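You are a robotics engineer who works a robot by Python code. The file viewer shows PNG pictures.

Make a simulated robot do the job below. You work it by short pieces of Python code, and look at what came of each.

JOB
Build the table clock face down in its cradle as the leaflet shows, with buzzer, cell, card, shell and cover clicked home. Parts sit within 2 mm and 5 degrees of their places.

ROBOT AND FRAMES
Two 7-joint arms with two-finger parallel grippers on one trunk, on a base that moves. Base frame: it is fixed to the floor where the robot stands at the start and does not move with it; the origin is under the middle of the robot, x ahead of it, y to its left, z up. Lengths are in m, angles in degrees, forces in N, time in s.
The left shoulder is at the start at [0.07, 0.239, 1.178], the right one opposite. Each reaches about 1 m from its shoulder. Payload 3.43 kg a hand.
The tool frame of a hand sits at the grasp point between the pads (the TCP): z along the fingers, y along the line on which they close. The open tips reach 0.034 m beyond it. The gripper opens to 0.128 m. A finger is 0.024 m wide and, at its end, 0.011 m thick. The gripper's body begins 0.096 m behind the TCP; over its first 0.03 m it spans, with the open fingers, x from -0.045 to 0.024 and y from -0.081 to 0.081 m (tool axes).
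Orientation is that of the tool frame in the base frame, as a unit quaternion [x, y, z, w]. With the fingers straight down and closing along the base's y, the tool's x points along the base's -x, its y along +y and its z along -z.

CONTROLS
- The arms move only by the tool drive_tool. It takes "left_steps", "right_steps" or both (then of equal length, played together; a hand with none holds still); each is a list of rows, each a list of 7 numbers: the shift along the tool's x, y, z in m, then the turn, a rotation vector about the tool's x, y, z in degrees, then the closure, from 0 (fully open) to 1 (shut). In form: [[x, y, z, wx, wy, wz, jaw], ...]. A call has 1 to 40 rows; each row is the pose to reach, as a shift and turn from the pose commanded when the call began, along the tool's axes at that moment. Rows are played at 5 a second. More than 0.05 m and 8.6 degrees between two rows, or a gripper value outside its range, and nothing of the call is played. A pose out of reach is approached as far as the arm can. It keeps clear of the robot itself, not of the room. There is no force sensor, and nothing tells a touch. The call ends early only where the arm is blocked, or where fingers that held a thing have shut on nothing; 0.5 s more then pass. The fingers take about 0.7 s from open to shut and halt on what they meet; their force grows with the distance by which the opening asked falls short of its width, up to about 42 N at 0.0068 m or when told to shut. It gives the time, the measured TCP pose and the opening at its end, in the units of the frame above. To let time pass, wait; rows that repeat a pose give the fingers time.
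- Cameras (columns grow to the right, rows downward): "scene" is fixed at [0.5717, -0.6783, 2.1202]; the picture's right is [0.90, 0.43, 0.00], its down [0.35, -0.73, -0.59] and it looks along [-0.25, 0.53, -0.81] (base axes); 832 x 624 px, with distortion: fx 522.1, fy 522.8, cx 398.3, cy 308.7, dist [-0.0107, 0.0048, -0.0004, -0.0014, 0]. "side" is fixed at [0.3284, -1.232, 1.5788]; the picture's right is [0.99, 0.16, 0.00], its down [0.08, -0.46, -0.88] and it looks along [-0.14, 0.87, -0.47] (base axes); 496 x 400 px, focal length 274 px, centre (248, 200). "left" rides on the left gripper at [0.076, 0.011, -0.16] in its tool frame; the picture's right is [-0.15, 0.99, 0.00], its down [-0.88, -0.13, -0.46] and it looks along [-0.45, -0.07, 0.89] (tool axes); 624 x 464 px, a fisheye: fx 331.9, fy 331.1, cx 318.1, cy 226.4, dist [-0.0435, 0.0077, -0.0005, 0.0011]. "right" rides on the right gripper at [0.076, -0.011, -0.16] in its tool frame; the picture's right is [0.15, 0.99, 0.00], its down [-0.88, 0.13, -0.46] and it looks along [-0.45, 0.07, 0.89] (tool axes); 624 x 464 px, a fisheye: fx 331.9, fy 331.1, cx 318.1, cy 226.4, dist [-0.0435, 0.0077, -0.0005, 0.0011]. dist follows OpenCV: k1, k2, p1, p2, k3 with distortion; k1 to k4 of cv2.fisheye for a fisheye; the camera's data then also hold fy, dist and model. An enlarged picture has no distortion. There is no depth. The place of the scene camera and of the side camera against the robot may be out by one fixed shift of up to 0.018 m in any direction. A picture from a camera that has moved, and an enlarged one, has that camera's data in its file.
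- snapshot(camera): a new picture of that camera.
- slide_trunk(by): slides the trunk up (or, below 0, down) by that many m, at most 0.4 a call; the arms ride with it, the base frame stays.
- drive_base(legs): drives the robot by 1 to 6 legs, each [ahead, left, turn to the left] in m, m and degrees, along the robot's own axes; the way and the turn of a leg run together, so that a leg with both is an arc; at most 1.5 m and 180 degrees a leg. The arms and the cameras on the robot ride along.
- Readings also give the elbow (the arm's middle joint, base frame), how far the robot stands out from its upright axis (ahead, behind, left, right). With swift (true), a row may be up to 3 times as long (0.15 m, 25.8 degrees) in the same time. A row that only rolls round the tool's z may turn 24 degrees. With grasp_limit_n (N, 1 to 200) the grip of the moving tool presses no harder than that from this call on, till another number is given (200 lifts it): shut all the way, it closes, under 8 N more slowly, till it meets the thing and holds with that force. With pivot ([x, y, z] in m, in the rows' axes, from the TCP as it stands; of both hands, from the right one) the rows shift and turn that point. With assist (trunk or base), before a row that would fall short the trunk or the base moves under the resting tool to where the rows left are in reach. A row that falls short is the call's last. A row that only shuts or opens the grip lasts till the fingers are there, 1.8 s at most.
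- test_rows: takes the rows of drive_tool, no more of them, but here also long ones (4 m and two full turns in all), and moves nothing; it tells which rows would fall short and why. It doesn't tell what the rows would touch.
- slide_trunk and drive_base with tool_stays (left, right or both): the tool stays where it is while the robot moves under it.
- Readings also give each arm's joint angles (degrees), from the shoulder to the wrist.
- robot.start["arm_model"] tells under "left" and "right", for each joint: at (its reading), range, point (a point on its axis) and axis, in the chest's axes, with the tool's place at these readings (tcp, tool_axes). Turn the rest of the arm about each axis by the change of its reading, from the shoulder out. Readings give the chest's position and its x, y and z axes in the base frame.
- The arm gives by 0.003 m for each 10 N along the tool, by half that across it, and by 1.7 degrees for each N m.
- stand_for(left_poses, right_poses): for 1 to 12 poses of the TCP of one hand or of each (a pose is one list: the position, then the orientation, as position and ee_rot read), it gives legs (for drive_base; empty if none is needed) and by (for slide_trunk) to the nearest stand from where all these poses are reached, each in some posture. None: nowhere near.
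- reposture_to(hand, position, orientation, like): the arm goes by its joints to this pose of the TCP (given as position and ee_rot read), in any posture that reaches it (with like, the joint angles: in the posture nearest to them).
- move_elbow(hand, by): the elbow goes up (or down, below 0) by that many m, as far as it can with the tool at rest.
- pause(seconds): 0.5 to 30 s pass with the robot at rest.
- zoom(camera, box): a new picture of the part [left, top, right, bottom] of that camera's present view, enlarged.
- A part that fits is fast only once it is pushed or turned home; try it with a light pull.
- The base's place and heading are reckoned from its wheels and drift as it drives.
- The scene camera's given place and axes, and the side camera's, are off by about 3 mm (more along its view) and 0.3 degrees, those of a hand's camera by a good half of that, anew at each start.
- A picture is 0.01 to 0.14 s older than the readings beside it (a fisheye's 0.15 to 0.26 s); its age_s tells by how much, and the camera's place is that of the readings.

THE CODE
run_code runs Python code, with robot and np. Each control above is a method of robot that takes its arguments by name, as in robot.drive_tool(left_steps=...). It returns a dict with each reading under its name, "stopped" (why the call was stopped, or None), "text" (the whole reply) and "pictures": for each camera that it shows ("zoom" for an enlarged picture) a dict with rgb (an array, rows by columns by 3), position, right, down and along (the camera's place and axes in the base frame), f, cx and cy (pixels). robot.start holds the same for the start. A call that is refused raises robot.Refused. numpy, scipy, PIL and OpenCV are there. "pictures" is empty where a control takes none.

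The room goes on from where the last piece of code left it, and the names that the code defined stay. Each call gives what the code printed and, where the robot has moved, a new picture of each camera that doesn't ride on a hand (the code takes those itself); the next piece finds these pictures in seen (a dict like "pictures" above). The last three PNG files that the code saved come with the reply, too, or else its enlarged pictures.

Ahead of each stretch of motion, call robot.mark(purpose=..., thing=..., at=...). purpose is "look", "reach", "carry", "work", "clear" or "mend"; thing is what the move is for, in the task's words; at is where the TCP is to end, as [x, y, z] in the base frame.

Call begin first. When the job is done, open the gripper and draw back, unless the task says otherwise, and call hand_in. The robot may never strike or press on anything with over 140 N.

Request:
begin()

```text
The code runs in /workdir/runs/start0.
time: 0.0
left_position: [0.5602, 0.2673, 1.0915]
left_ee_rot: [0.0, 1.0, -0.001, -0.001]
left_gripper_width: 0.1282
left_joint angles: [88.2, 45.3, -62.5, 107.7, 97.0, -115.2, 63.7]
left_elbow: [0.3924, 0.5249, 1.1831]
right_position: [0.4201, -0.1347, 1.1483]
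right_ee_rot: [0.001, 1.0, 0.001, -0.001]
right_gripper_width: 0.1279
right_joint angles: [95.4, 30.7, -57.4, 125.5, -64.0, 115.0, -78.0]
right_elbow: [0.4482, -0.4333, 1.2326]
trunk travel left (down, up): [-0.659, 0.281]
robot x, y, heading: [-0.0001, -0.0003, 0.1]
stands out: [0.615, 0.299, 0.608, 0.516]
chest position: [0.0045, 0.0001, 1.1781]
chest axes: [[1.0, 0.0, -0.0041], [0.0, 1.0, -0.0005], [0.0041, 0.0005, 1.0]]
at 0 s; pictures: scene, side
```

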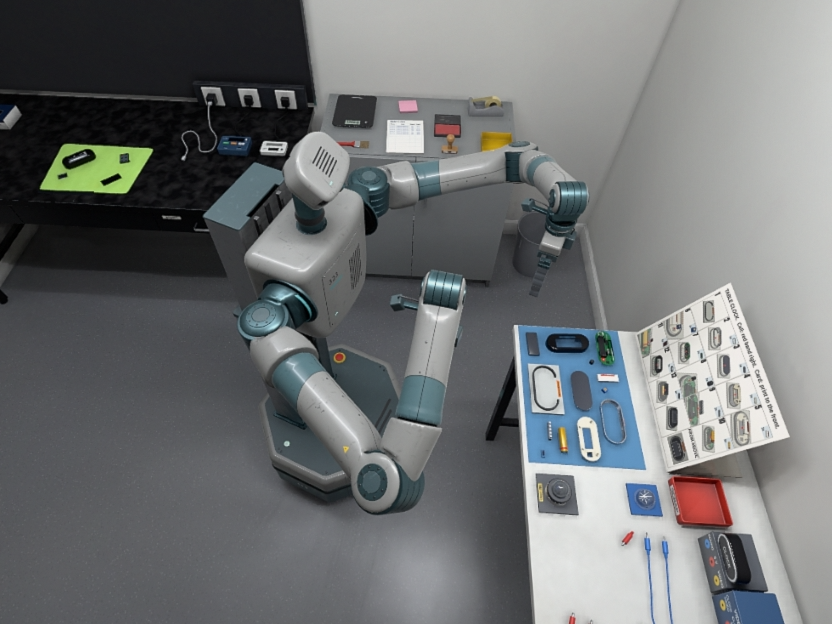

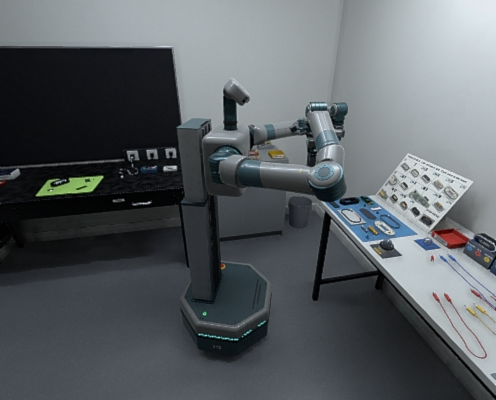

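```python
from PIL import Image
import json
def save(p,name):
    Image.fromarray(np.asarray(p['rgb']).astype(np.uint8)).save(name)
print({k:v for k,v in robot.start.items() if k not in('pictures',)})
r=robot.zoom(camera='scene',box=[630,275,800,480]); p=r['pictures']['zoom']; print({k:v for k,v in p.items() if k!='rgb'},p['rgb'].shape); save(p,'a.png')
r=robot.zoom(camera='scene',box=[510,315,660,480]); p=r['pictures']['zoom']; print({k:v for k,v in p.items() if k!='rgb'},p['rgb'].shape); save(p,'b.png')
```

```text
{'stopped': None, 'text': 'time: 0.0\nleft_position: [0.5602, 0.2673, 1.0915]\nleft_ee_rot: [0.0, 1.0, -0.001, -0.001]\nleft_gripper_width: 0.1282\nleft_joint angles: [88.2, 45.3, -62.5, 107.7, 97.0, -115.2, 63.7]\nleft_elbow: [0.3924, 0.5249, 1.1831]\nright_position: [0.4201, -0.1347, 1.1483]\nright_ee_rot: [0.001, 1.0, 0.001, -0.001]\nright_gripper_width: 0.1279\nright_joint angles: [95.4, 30.7, -57.4, 125.5, -64.0, 115.0, -78.0]\nright_elbow: [0.4482, -0.4333, 1.2326]\ntrunk travel left (down, up): [-0.659, 0.281]\nrobot x, y, heading: [-0.0001, -0.0003, 0.1]\nstands out: [0.615, 0.299, 0.608, 0.516]\nchest position: [0.0045, 0.0001, 1.1781]\nchest axes: [[1.0, 0.0, -0.0041], [0.0, 1.0, -0.0005], [0.0041, 0.0005, 1.0]]', 'time': 0.0, 'left_position': [0.5602, 0.2673, 1.0915], 'left_ee_rot': [0.0, 1.0, -0.001, -0.001], 'left_gripper_width': 0.1282, 'left_joint angles': [88.2, 45.3, -62.5, 107.7, 97.0, -115.2, 63.7], 'left_elbow': [0.3924, 0.5249, 1.1831], 'right_position': [0.4201, -0.1347, 1.1483], 'right_ee_rot': [0.001, 1.0, 0.001, -0.001], 'right_gripper_width': 0.1279, 'right_joint angles': [95.4, 30.7, -57.4, 125.5, -64.0, 115.0, -78.0], 'right_elbow': [0.4482, -0.4333, 1.2326], 'trunk travel left (down, up)': [-0.659, 0.281], 'robot x, y, heading':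 [-0.0001, -0.0003, 0.1], 'stands out': [0.615, 0.299, 0.608, 0.516], 'chest position': [0.0045, 0.0001, 1.1781], 'chest axes': [[1.0, 0.0, -0.0041], [0.0, 1.0, -0.0005], [0.0041, 0.0005, 1.0]], 'arm_model': {'left': {'at': [88.15, 45.31, -62.51, 107.69, 96.96, -115.22, 63.66], 'range': [[-66.0, 170.0], [-23.0, 147.0], [-147.0, 147.0], [2.0, 144.0], [-164.0, 164.0], [-115.0, 115.0], [-172.0, 172.0]], 'point': [[0.0652, 0.1627, 0.0007], [0.0652, 0.2389, 0.0008], [0.1555, 0.3302, -0.0018], [0.3873, 0.5231, 0.0069], [0.4586, 0.4517, 0.0568], [0.55, 0.2661, 0.1548], [0.5504, 0.2662, 0.0998]], 'axis': [[0.0, -1.0, -0.0005], [0.0282, -0.0005, 0.9996], [-0.7029, -0.711, 0.0195], [0.303, -0.3241, -0.8962], [-0.3994, 0.8106, -0.4282], [-0.8956, -0.4449, -0.0067], [-0.0071, -0.0008, 1.0]], 'slides': [False, False, False, False, False, False, False], 'tcp': [0.5517, 0.2663, -0.0812], 'tool_axes': [[-1.0, -0.0012, -0.0071], [-0.0012, 1.0, 0.0008], [0.0071, 0.0008, -1.0]]}, 'right': {'at': [95.35, 30.7, -57.41, 125.53, -63.96, 115.01, -78.02], 'range': [[-66.0, 170.0], [-23.0, 147.0], [-147.0, 147.0], [2.0, 144.0], [-164.0, 164.0], [-115.0, 115.0], [-172.0, 172.0]], 'point': [[0.0652, -0.1639, 0.0005], [0.0652, -0.24, 0.0005], [0.1751, -0.3057, 0.0112], [0.444, -0.4351, 0.0551], [0.4533, -0.3395, 0.1138], [0.4094, -0.1367, 0.2104], [0.4098, -0.1367, 0.1554]], 'axis': [[0.0, -1.0, -0.0005], [0.0973, 0.0005, -0.9953], [0.8557, -0.5106, 0.0834], [-0.3557, -0.4635, 0.8116], [-0.1915, 0.8861, 0.4221], [-0.978, -0.2083, -0.0066], [0.0066, 0.0007, -1.0]], 'slides': [False, False, False, False, False, False, False], 'tcp': [0.411, -0.1366, -0.0256], 'tool_axes': [[-1.0, -0.0007, -0.0066], [-0.0007, 1.0, 0.0007], [0.0066, 0.0007, -1.0]]}}}
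{'position': array([ 0.5717, -0.6783,  2.1202]), 'right': array([0.904 , 0.4276, 0.    ]), 'down': array([ 0.3464, -0.7324, -0.5862]), 'along': array([-0.2506,  0.5299, -0.8102]), 'f': 1587.5, 'cx': -513.1, 'cy': 102.5, 'age_s': 0.093} (627, 832, 3)
{'position': array([ 0.5717, -0.6783,  2.1202]), 'right': array([0.904 , 0.4276, 0.    ]), 'down': array([ 0.3464, -0.7324, -0.5862]), 'along': array([-0.2506,  0.5299, -0.8102]), 'f': 1976.2, 'cx': -294.0, 'cy': -23.9, 'age_s': 0.093} (627, 832, 3)
at 0 s; pictures: a.png, b.png
```

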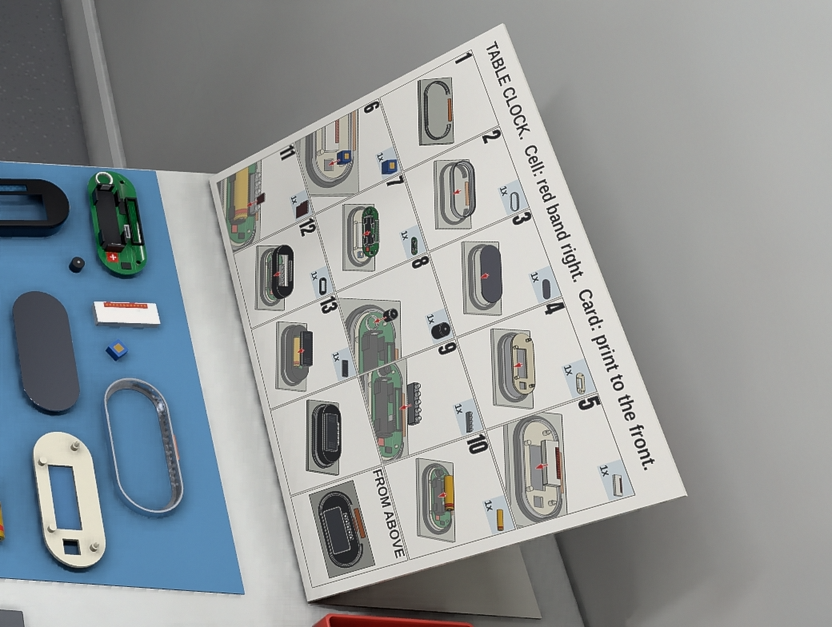

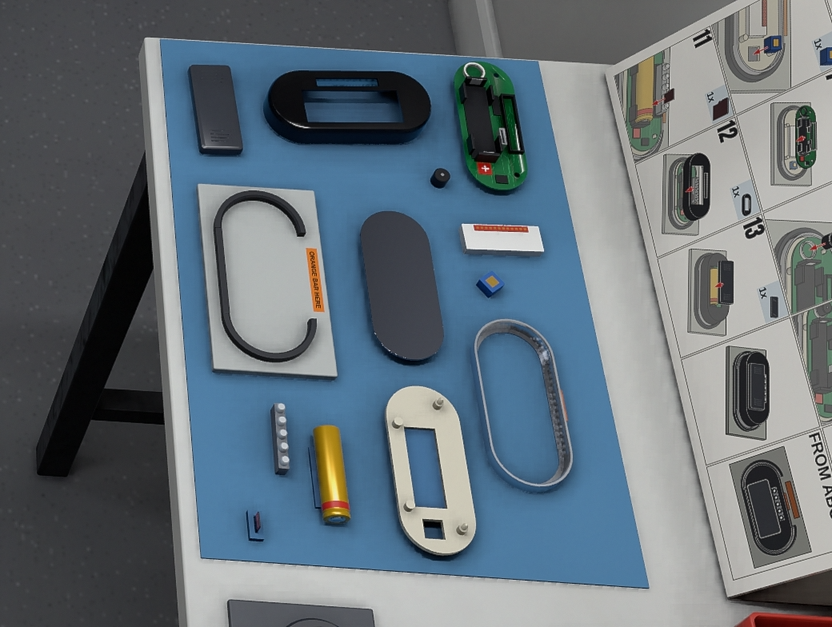

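```python
import cv2
def Z(cam,box):
    return robot.zoom(camera=cam,box=list(map(float,box)))['pictures']['zoom']
def ray(p,u,v):
    d=p['along']+p['right']*(u-p['cx'])/p['f']+p['down']*(v-p['cy'])/p.get('fy',p['f'])
    return d/np.linalg.norm(d)
def proj(p,X):
    X=np.asarray(X,float)-p['position']
    z=X@p['along']
    return np.stack([p['cx']+p['f']*(X@p['right'])/z,p['cy']+p.get('fy',p['f'])*(X@p['down'])/z],-1)
pa=Z('scene',[630,275,800,480])
# leaflet corners in pa : TL, TR, BR, BL
cs=np.array([[503,24],[687,494],[311,599],[211,178]],float)
dirs=np.array([ray(pa,*c) for c in cs])
W,H=2400,1440
tiles=[]
for cx in (670,740,790):
  for cy in (305,345,385,425,465):
    tiles.append(Z('scene',[cx-42,cy-31,cx+42,cy+31]))
print(tiles[0]['f'],tiles[0]['rgb'].shape)
out=np.zeros((H,W,3));wt=np.zeros((H,W))
for t in tiles:
    src=proj(t,t['position']+dirs)
    M=cv2.getPerspectiveTransform(src.astype(np.float32),np.float32([[0,0],[W,0],[W,H],[0,H]]))
    im=cv2.warpPerspective(t['rgb'].astype(np.float32),M,(W,H),flags=cv2.INTER_CUBIC)
    m=np.zeros(t['rgb'].shape[:2],np.float32);m[4:-4,4:-4]=1
    m=cv2.warpPerspective(m,M,(W,H))
    out+=im*m[...,None];wt+=m
leaf=np.clip(out/np.maximum(wt,1e-6)[...,None],0,255).astype(np.uint8)
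Image.fromarray(leaf).resize((1600,960)).save('leaf.png')
```

```text
5111.9 (627, 832, 3)
at 0 s; pictures: leaf.png
```

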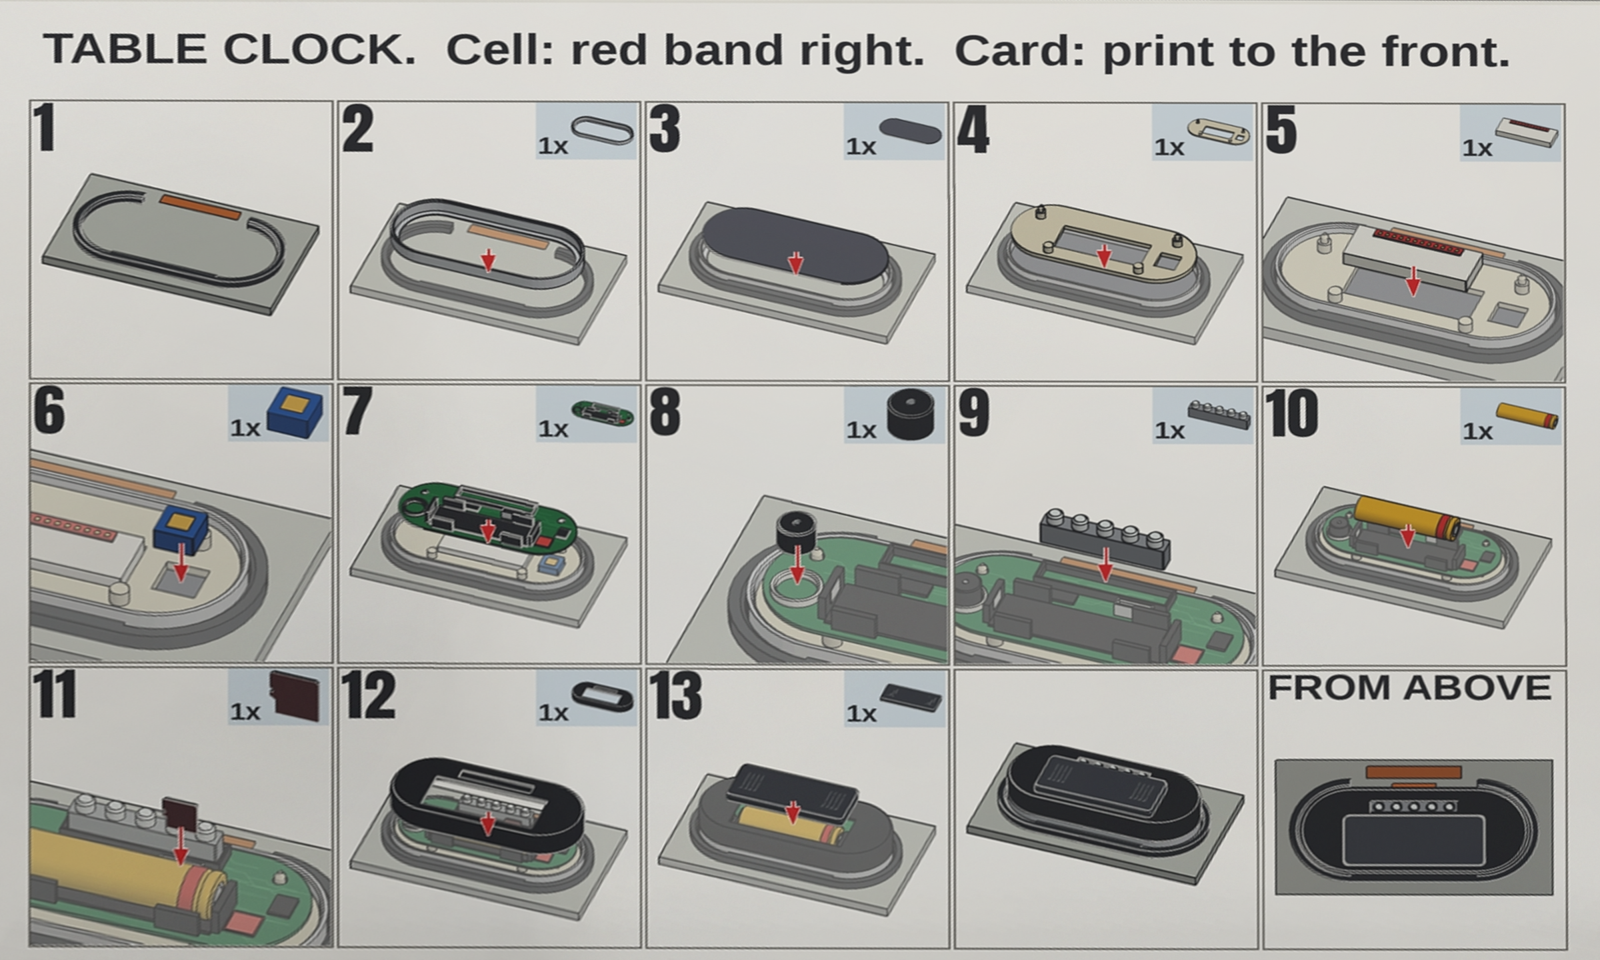

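```python
L=Image.fromarray(leaf)
def panel(i):
    r,c=divmod(i-1,5)
    return L.crop((int(42+c*462),int(150+r*425),int(42+(c+1)*462),int(150+(r+1)*425))).resize((800,660),Image.LANCZOS)
def sheet(ids,name):
    im=Image.new('RGB',(1600,1320))
    for k,i in enumerate(ids): im.paste(panel(i),((k%2)*800,(k//2)*660))
    im.save(name)
sheet([2,3,4,5],'l1.png');sheet([6,7,8,9],'l2.png');sheet([10,11,12,13],'l3.png')
```

```text
at 0 s; pictures: l1.png, l2.png, l3.png
```

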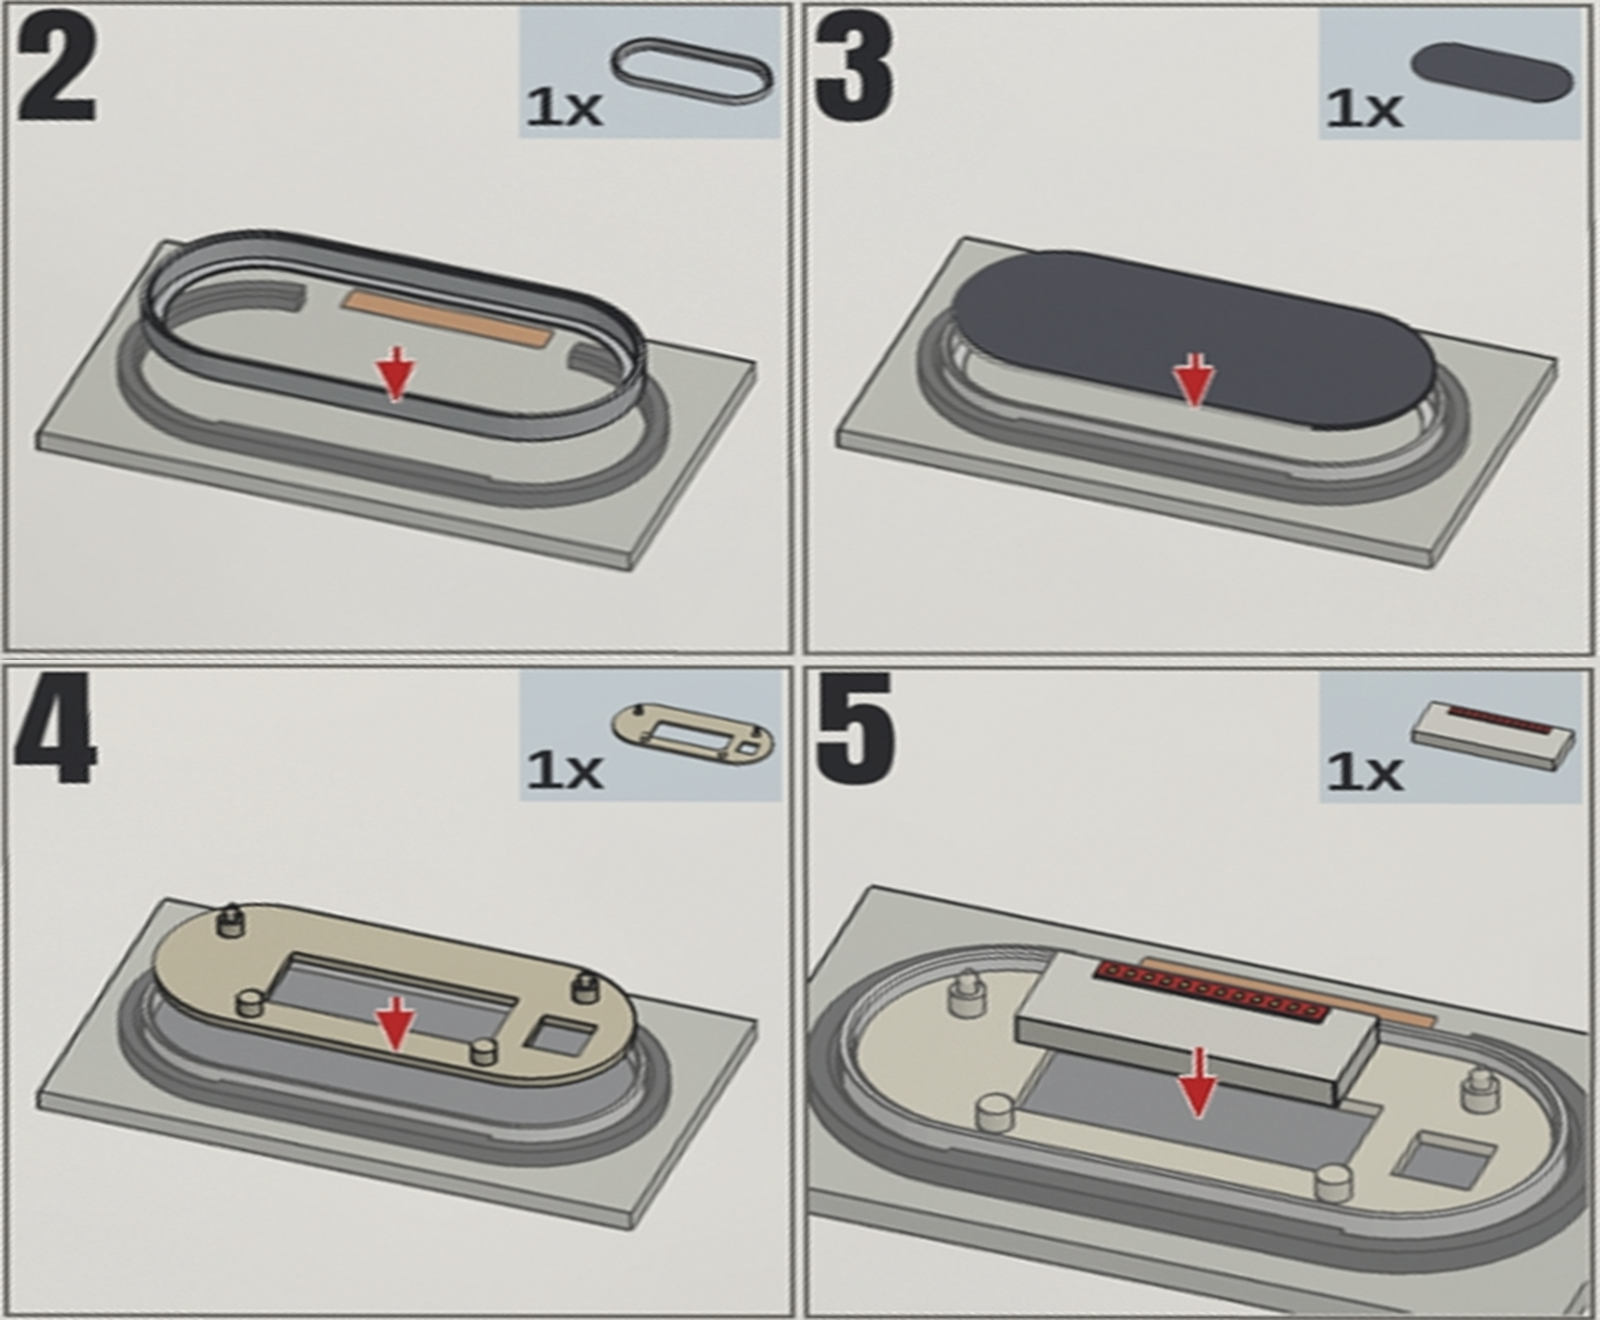

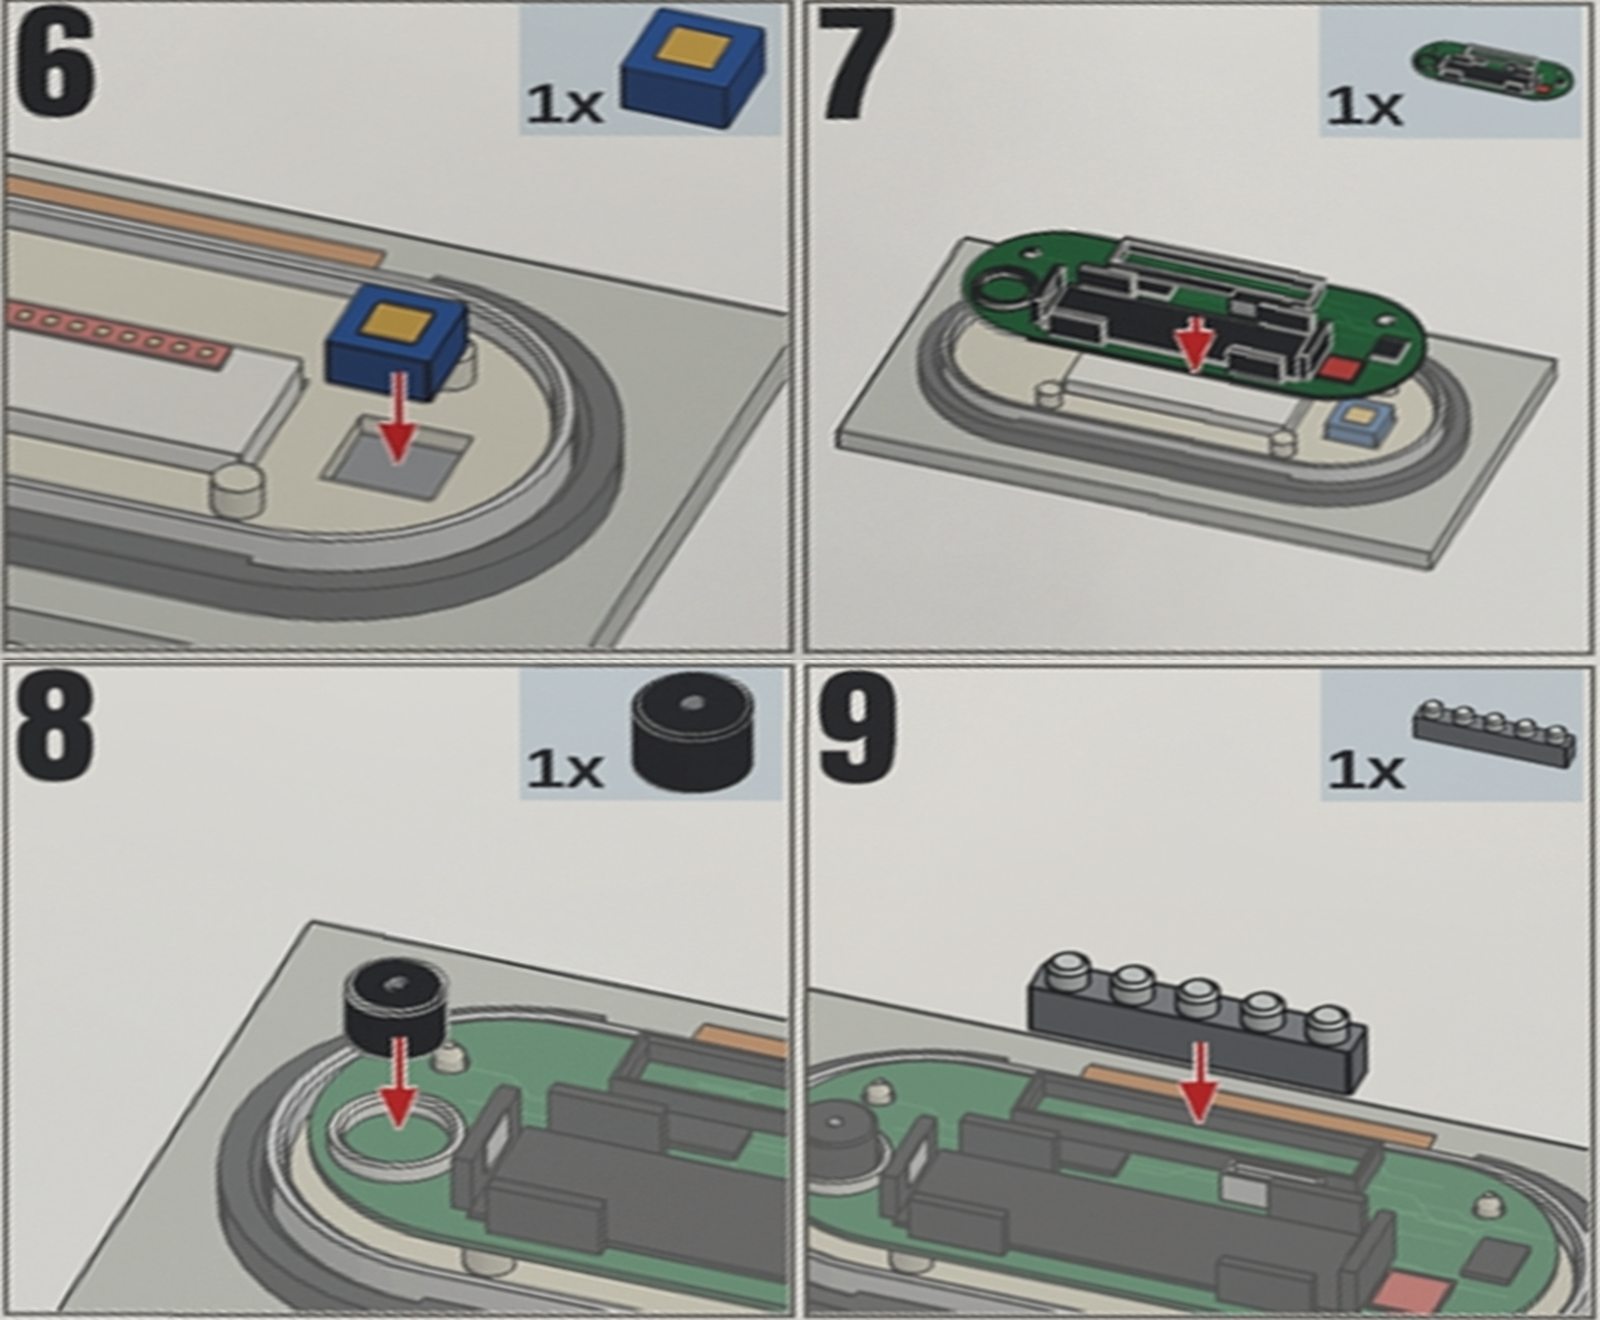

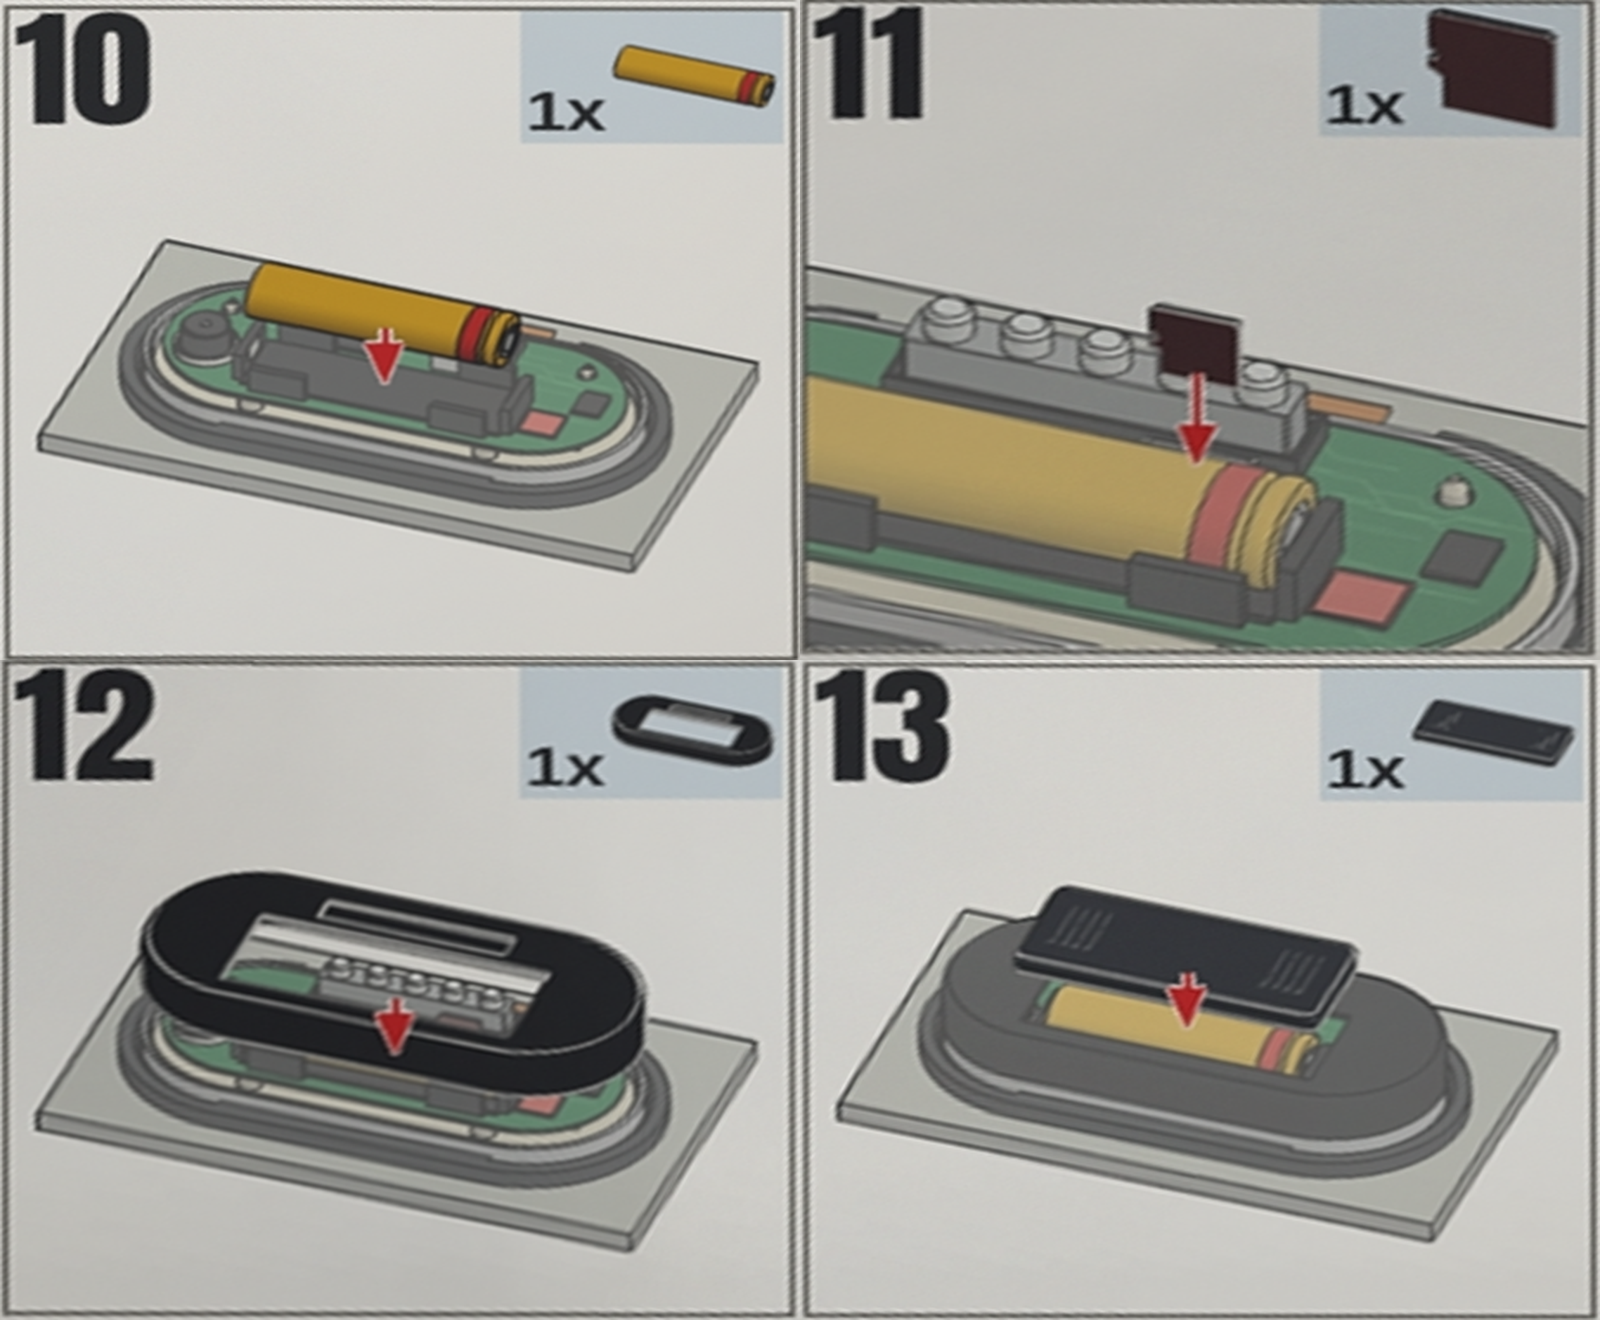

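```python
S0={}
for nm,(cx,cy) in dict(a=(555,350),b=(600,360),c=(555,395),d=(605,400),e=(555,440),f=(605,440)).items():
    S0[nm]=Z('scene',[cx-42,cy-31,cx+42,cy+31])
def grid(ps,name,n=2):
    ims=[p['rgb'] if isinstance(p,dict) else p for p in ps]
    h=max(i.shape[0] for i in ims);w=max(i.shape[1] for i in ims)
    o=np.zeros((h*((len(ims)+n-1)//n),w*n,3),np.uint8)
    for k,i in enumerate(ims): o[(k//n)*h:(k//n)*h+i.shape[0],(k%n)*w:(k%n)*w+i.shape[1]]=i
    Image.fromarray(o).save(name)
grid([S0[k] for k in 'abcd'],'a.png');grid([S0[k] for k in 'ef'],'b.png')
D0={'a':Z('side',[318,185,388,241]),'b':Z('side',[350,195,420,251])}
grid(list(D0.values()),'c.png')
for k in D0: print({a:b for a,b in D0[k].items() if a!='rgb'},D0[k]['rgb'].shape)
```

```text
{'position': array([ 0.3284, -1.232 ,  1.5788]), 'right': array([0.9866, 0.1629, 0.    ]), 'down': array([ 0.0762, -0.4612, -0.884 ]), 'along': array([-0.144 ,  0.8722, -0.4675]), 'f': 1937.9, 'cx': -496.0, 'cy': 107.9, 'age_s': 0.033} (400, 496, 3)
{'position': array([ 0.3284, -1.232 ,  1.5788]), 'right': array([0.9866, 0.1629, 0.    ]), 'down': array([ 0.0762, -0.4612, -0.884 ]), 'along': array([-0.144 ,  0.8722, -0.4675]), 'f': 1937.9, 'cx': -722.7, 'cy': 37.0, 'age_s': 0.033} (400, 496, 3)
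at 0 s; pictures: a.png, b.png, c.png
```

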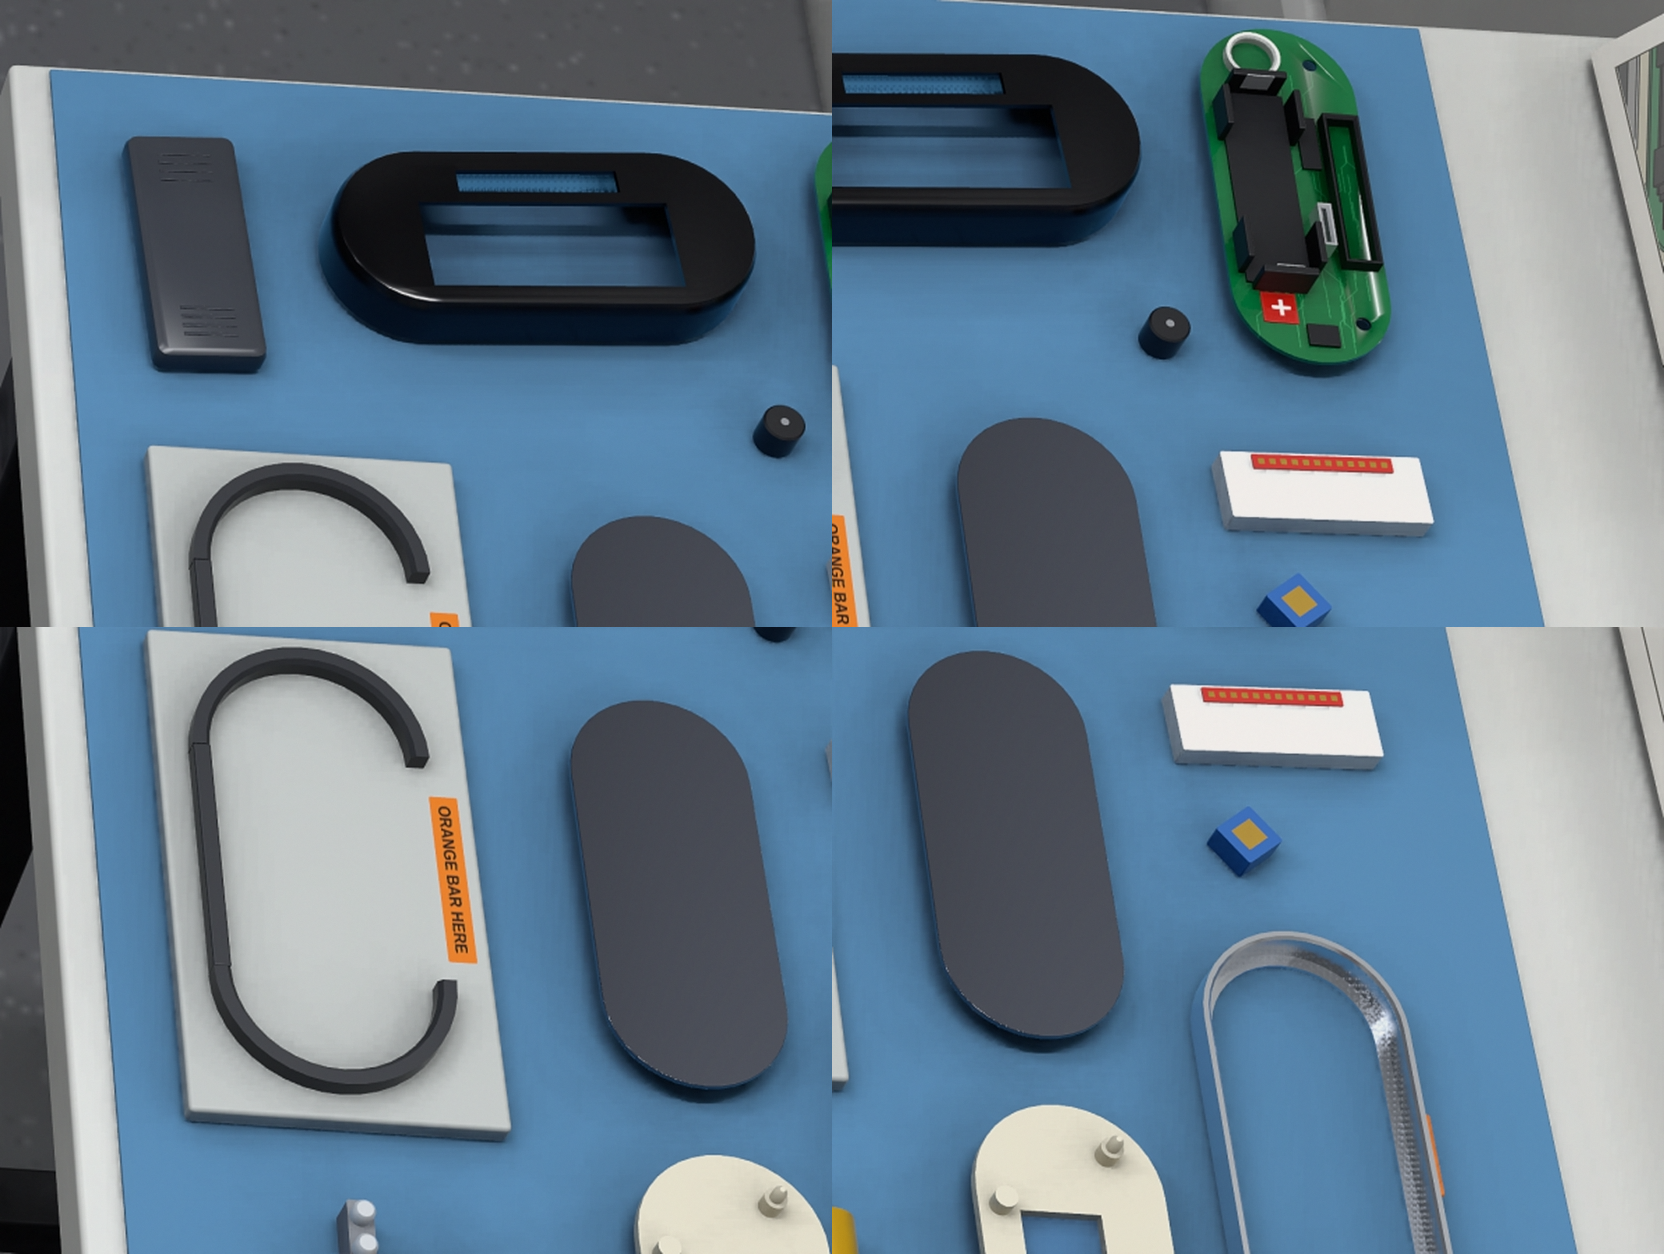

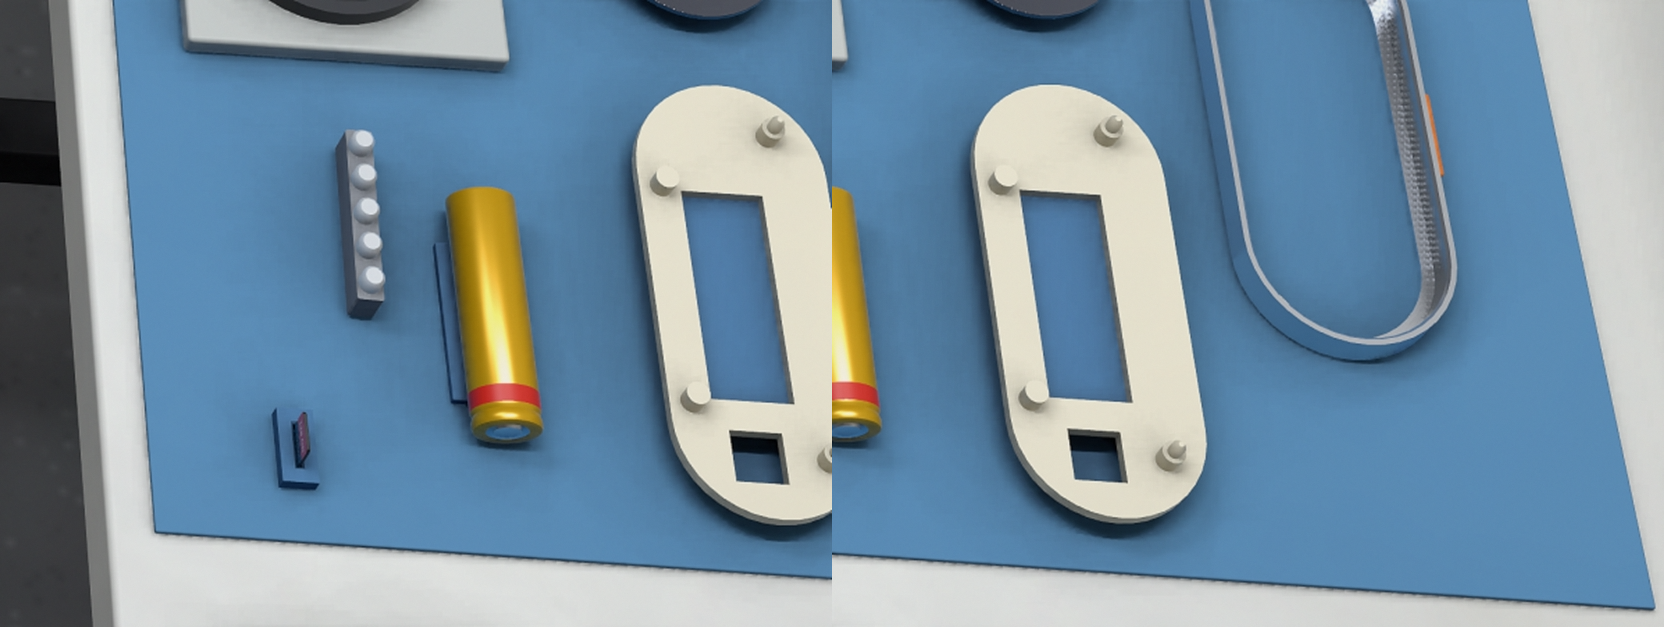

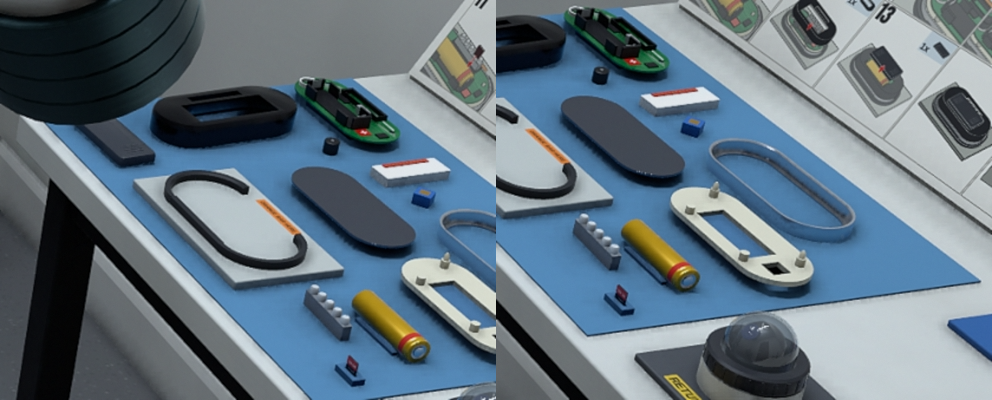

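```python
def tri(obs):
    A=np.zeros((3,3));b=np.zeros(3);rs=[]
    for p,u,v in obs:
        d=ray(p,u,v);M=np.eye(3)-np.outer(d,d);A+=M;b+=M@p['position'];rs.append((M,p['position']))
    X=np.linalg.solve(A,b)
    return X,[float(np.linalg.norm(M@(X-o))) for M,o in rs]
def onz(p,u,v,z):
    d=ray(p,u,v);return p['position']+d*(z-p['position'][2])/d[2]
np.set_printoptions(precision=4,suppress=True,linewidth=150)
print(tri([(S0['e'],155,532),(D0['b'],585-496,334)]))
print(tri([(S0['f'],1654-832,608),(D0['b'],980-496,282)]))
print(tri([(S0['c'],510,1131-627),(D0['a'],343,268)]))
print(tri([(S0['b'],1281-832,307),(D0['a'],363,134)]))
print(tri([(S0['b'],1420-832,30),(D0['a'],352,78)]))
```

```text
(array([ 0.6813, -0.1189,  0.8092]), [0.006339160596706975, 0.006339160596706677])
(array([ 0.9598, -0.0109,  0.8081]), [0.007895895870193763, 0.00789589587019378])
(array([0.7299, 0.0455, 0.8175]), [0.00688860541210719, 0.006888605412107218])
(array([0.7882, 0.2597, 0.8187]), [0.007864155963223549, 0.007864155963223332])
(array([0.8066, 0.3817, 0.8105]), [0.007901953269272751, 0.007901953269273043])
at 0 s; pictures: none, as the robot has not moved
```

```python
zt=0.809
A=onz(S0['e'],155,532,zt);B=onz(S0['f'],1654-832,608,zt);C=onz(S0['b'],1420-832,30,zt);Dd=onz(S0['a'],51,70,zt)
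print(A,B,C,Dd,np.linalg.norm(B-A),np.linalg.norm(Dd-A),np.linalg.norm(C-B),np.degrees(np.arctan2(*(B-A)[1::-1])),np.degrees(np.arctan2(*(Dd-A)[1::-1])))
hl=robot.snapshot(camera='left')['pictures']['left'];hr=robot.snapshot(camera='right')['pictures']['right']
print({a:b for a,b in hl.items() if a!='rgb'})
grid([hl,hr],'a.png')
```

```text
[ 0.6754 -0.1164  0.809 ] [ 0.9524 -0.008   0.809 ] [0.7996 0.3862 0.809 ] [0.5215 0.2785 0.809 ] 0.29741939368412895 0.42384745657362743 0.42273539894924667 21.37337996946017 111.29819713605681
{'position': array([0.4843, 0.279 , 1.2514]), 'right': array([ 0.1449,  0.9894, -0.0003]), 'down': array([ 0.8814, -0.1289,  0.4545]), 'along': array([ 0.4497, -0.066 , -0.8907]), 'f': 331.9, 'cx': 318.1, 'cy': 226.4, 'fy': 331.1, 'dist': array([-0.0435,  0.0077, -0.0005,  0.0011]), 'model': 'fisheye', 'age_s': 0.202}
at 0 s; pictures: a.png
```

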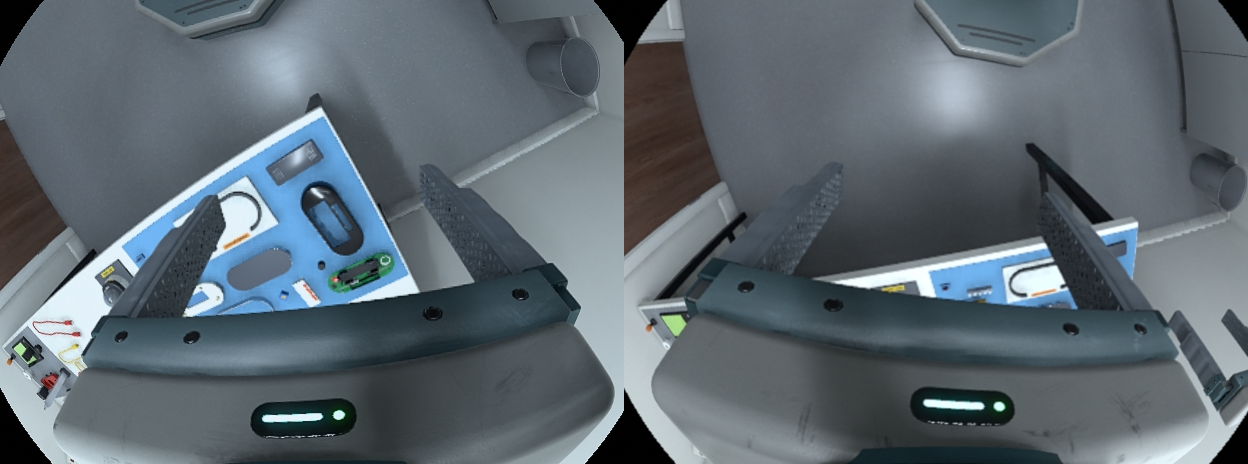

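```python
HL0={'a':Z('left',[235,95,420,235]),'b':Z('left',[250,190,420,315]),'c':Z('left',[130,170,300,300])}
HR0={'a':Z('right',[290,225,450,340]),'b':Z('right',[400,200,530,300])}
for k in HL0: print({a:b for a,b in HL0[k].items() if a!='rgb'},HL0[k]['rgb'].shape)
grid(list(HL0.values()),'a.png');grid(list(HR0.values()),'b.png')
```

```text
{'position': array([0.4843, 0.279 , 1.2514]), 'right': array([ 0.1449,  0.9894, -0.0003]), 'down': array([ 0.8814, -0.1289,  0.4545]), 'along': array([ 0.4497, -0.066 , -0.8907]), 'f': 1017.2, 'cx': 278.0, 'cy': 521.8, 'age_s': 0.202} (624, 624, 3)
{'position': array([0.4843, 0.279 , 1.2514]), 'right': array([ 0.1449,  0.9894, -0.0003]), 'down': array([ 0.8814, -0.1289,  0.4545]), 'along': array([ 0.4497, -0.066 , -0.8907]), 'f': 1150.5, 'cx': 246.6, 'cy': 213.4, 'age_s': 0.202} (624, 624, 3)
{'position': array([0.4843, 0.279 , 1.2514]), 'right': array([ 0.1449,  0.9894, -0.0003]), 'down': array([ 0.8814, -0.1289,  0.4545]), 'along': array([ 0.4497, -0.066 , -0.8907]), 'f': 1027.0, 'cx': 679.8, 'cy': 279.7, 'age_s': 0.202} (624, 624, 3)
at 0 s; pictures: a.png, b.png
```

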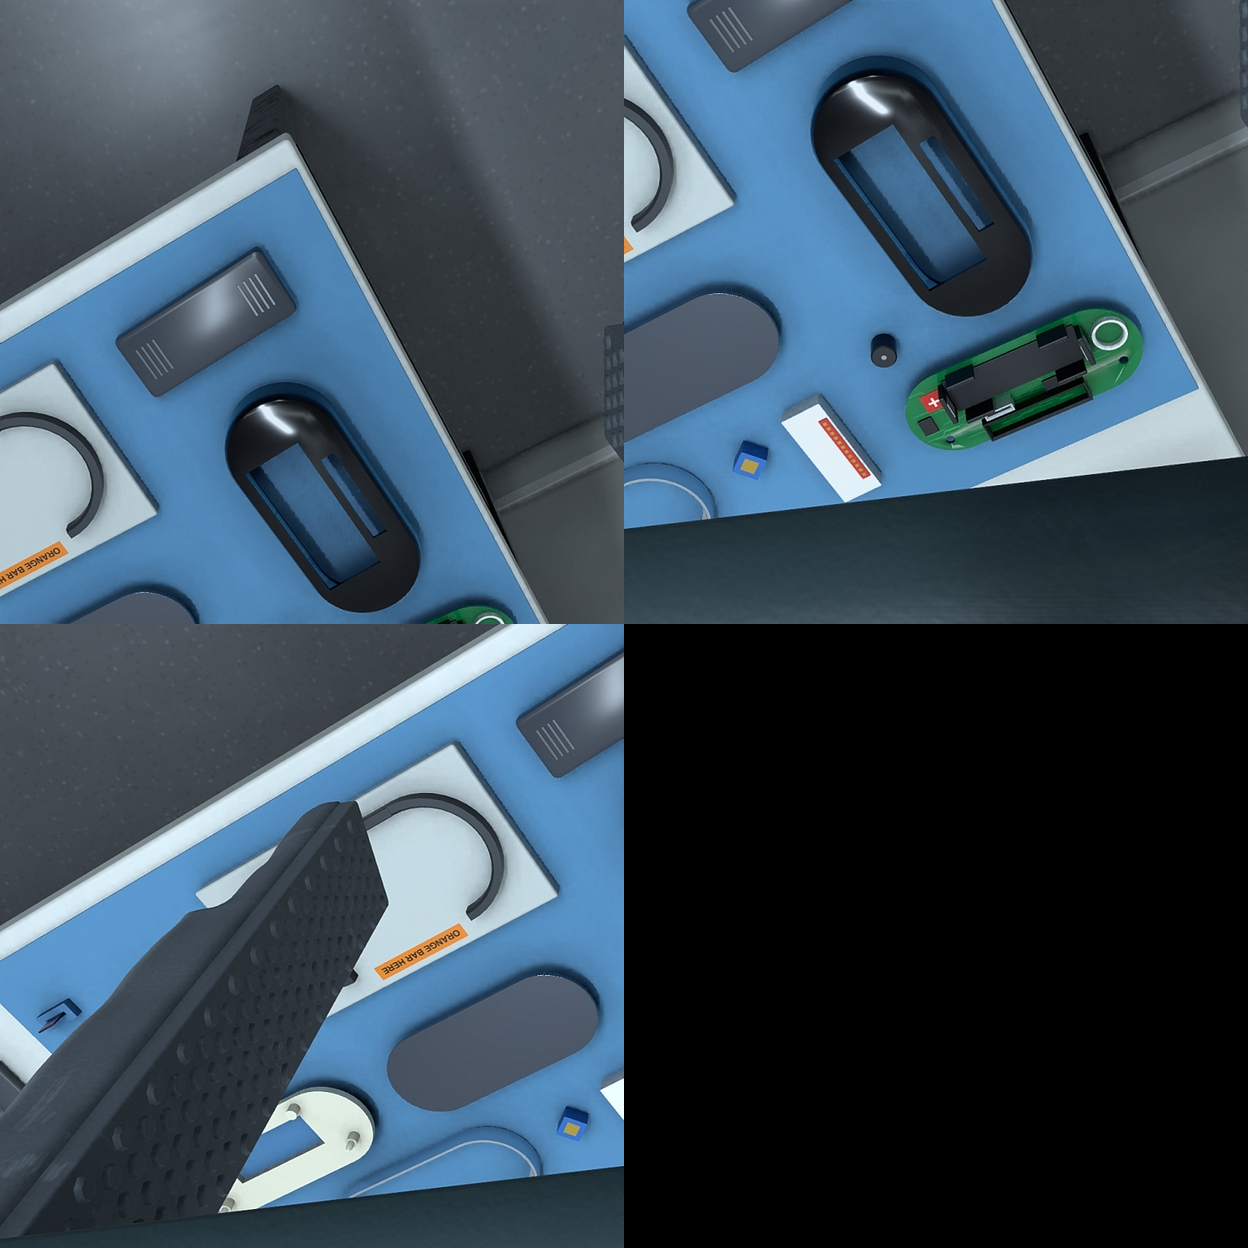

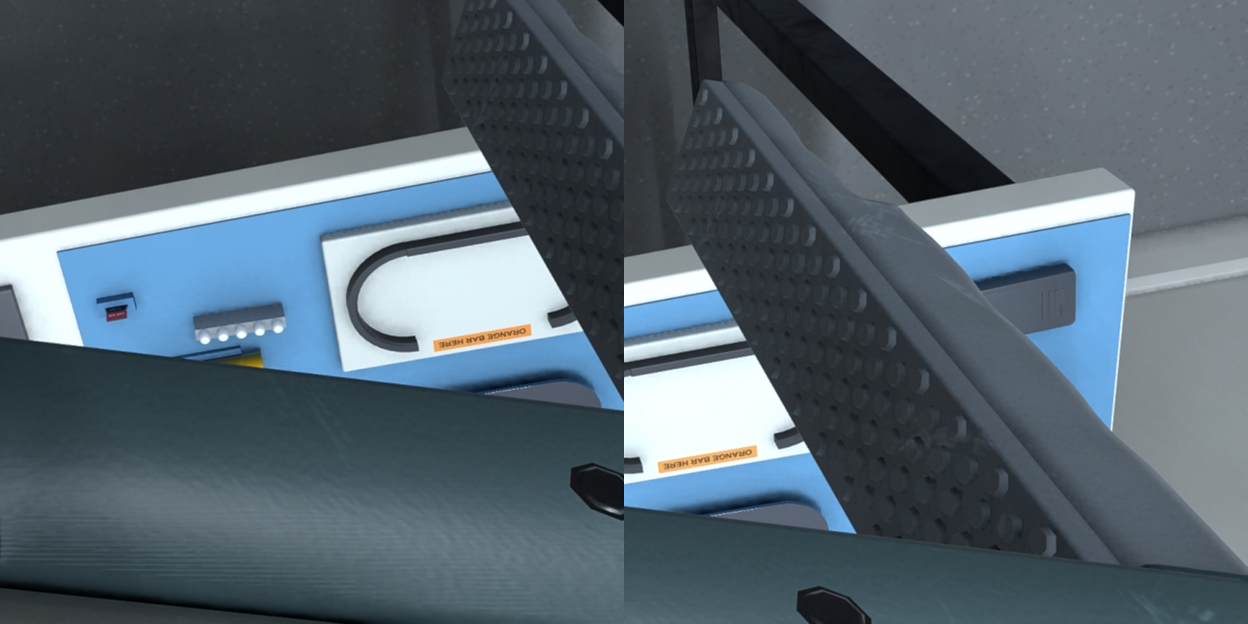

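```python
print('mat near-left',tri([(HL0['a'],298,168),(HR0['b'],1130-624,213)]))
print('label c1',tri([(HL0['c'],375,967-624),(HR0['a'],433,341)]))
print('label c2',tri([(HL0['c'],468,936-624),(HR0['a'],532,335)]))
print('cradle corner',tri([(HL0['c'],196,893-624),(HR0['a'],322,240)]))
print('with scene',tri([(HL0['a'],298,168),(HR0['b'],1130-624,213),(S0['a'],51,70)]))
print('scene label',onz(S0['c'],449,961-627,0.816),onz(S0['c'],457,798-627,0.816))
c1=Z('right',[305,272,340,300]); c2=Z('left',[132,262,167,292]); c3=Z('scene',[532,445,554,462]); c4=Z('side',[358,229,376,243])
grid([c1,c2,c3,c4],'a.png')
```

```text
mat near-left (array([0.5469, 0.2784, 0.7992]), [0.00034640420835635986, 0.0003464042083563559])
label c1 (array([0.7208, 0.0903, 0.8081]), [0.00041472148104594207, 0.00041472148104610383])
label c2 (array([0.7088, 0.1411, 0.8094]), [0.0010522881970760978, 0.0010522881970762266])
cradle corner (array([0.6676, 0.0163, 0.807 ]), [0.0014623651336440888, 0.001462365133644235])
with scene (array([0.5361, 0.2736, 0.8138]), [0.010140373756043822, 0.008057671171048723, 0.014488773934338986])
scene label [0.6952 0.092  0.816 ] [0.6837 0.1431 0.816 ]
at 0 s; pictures: a.png
```

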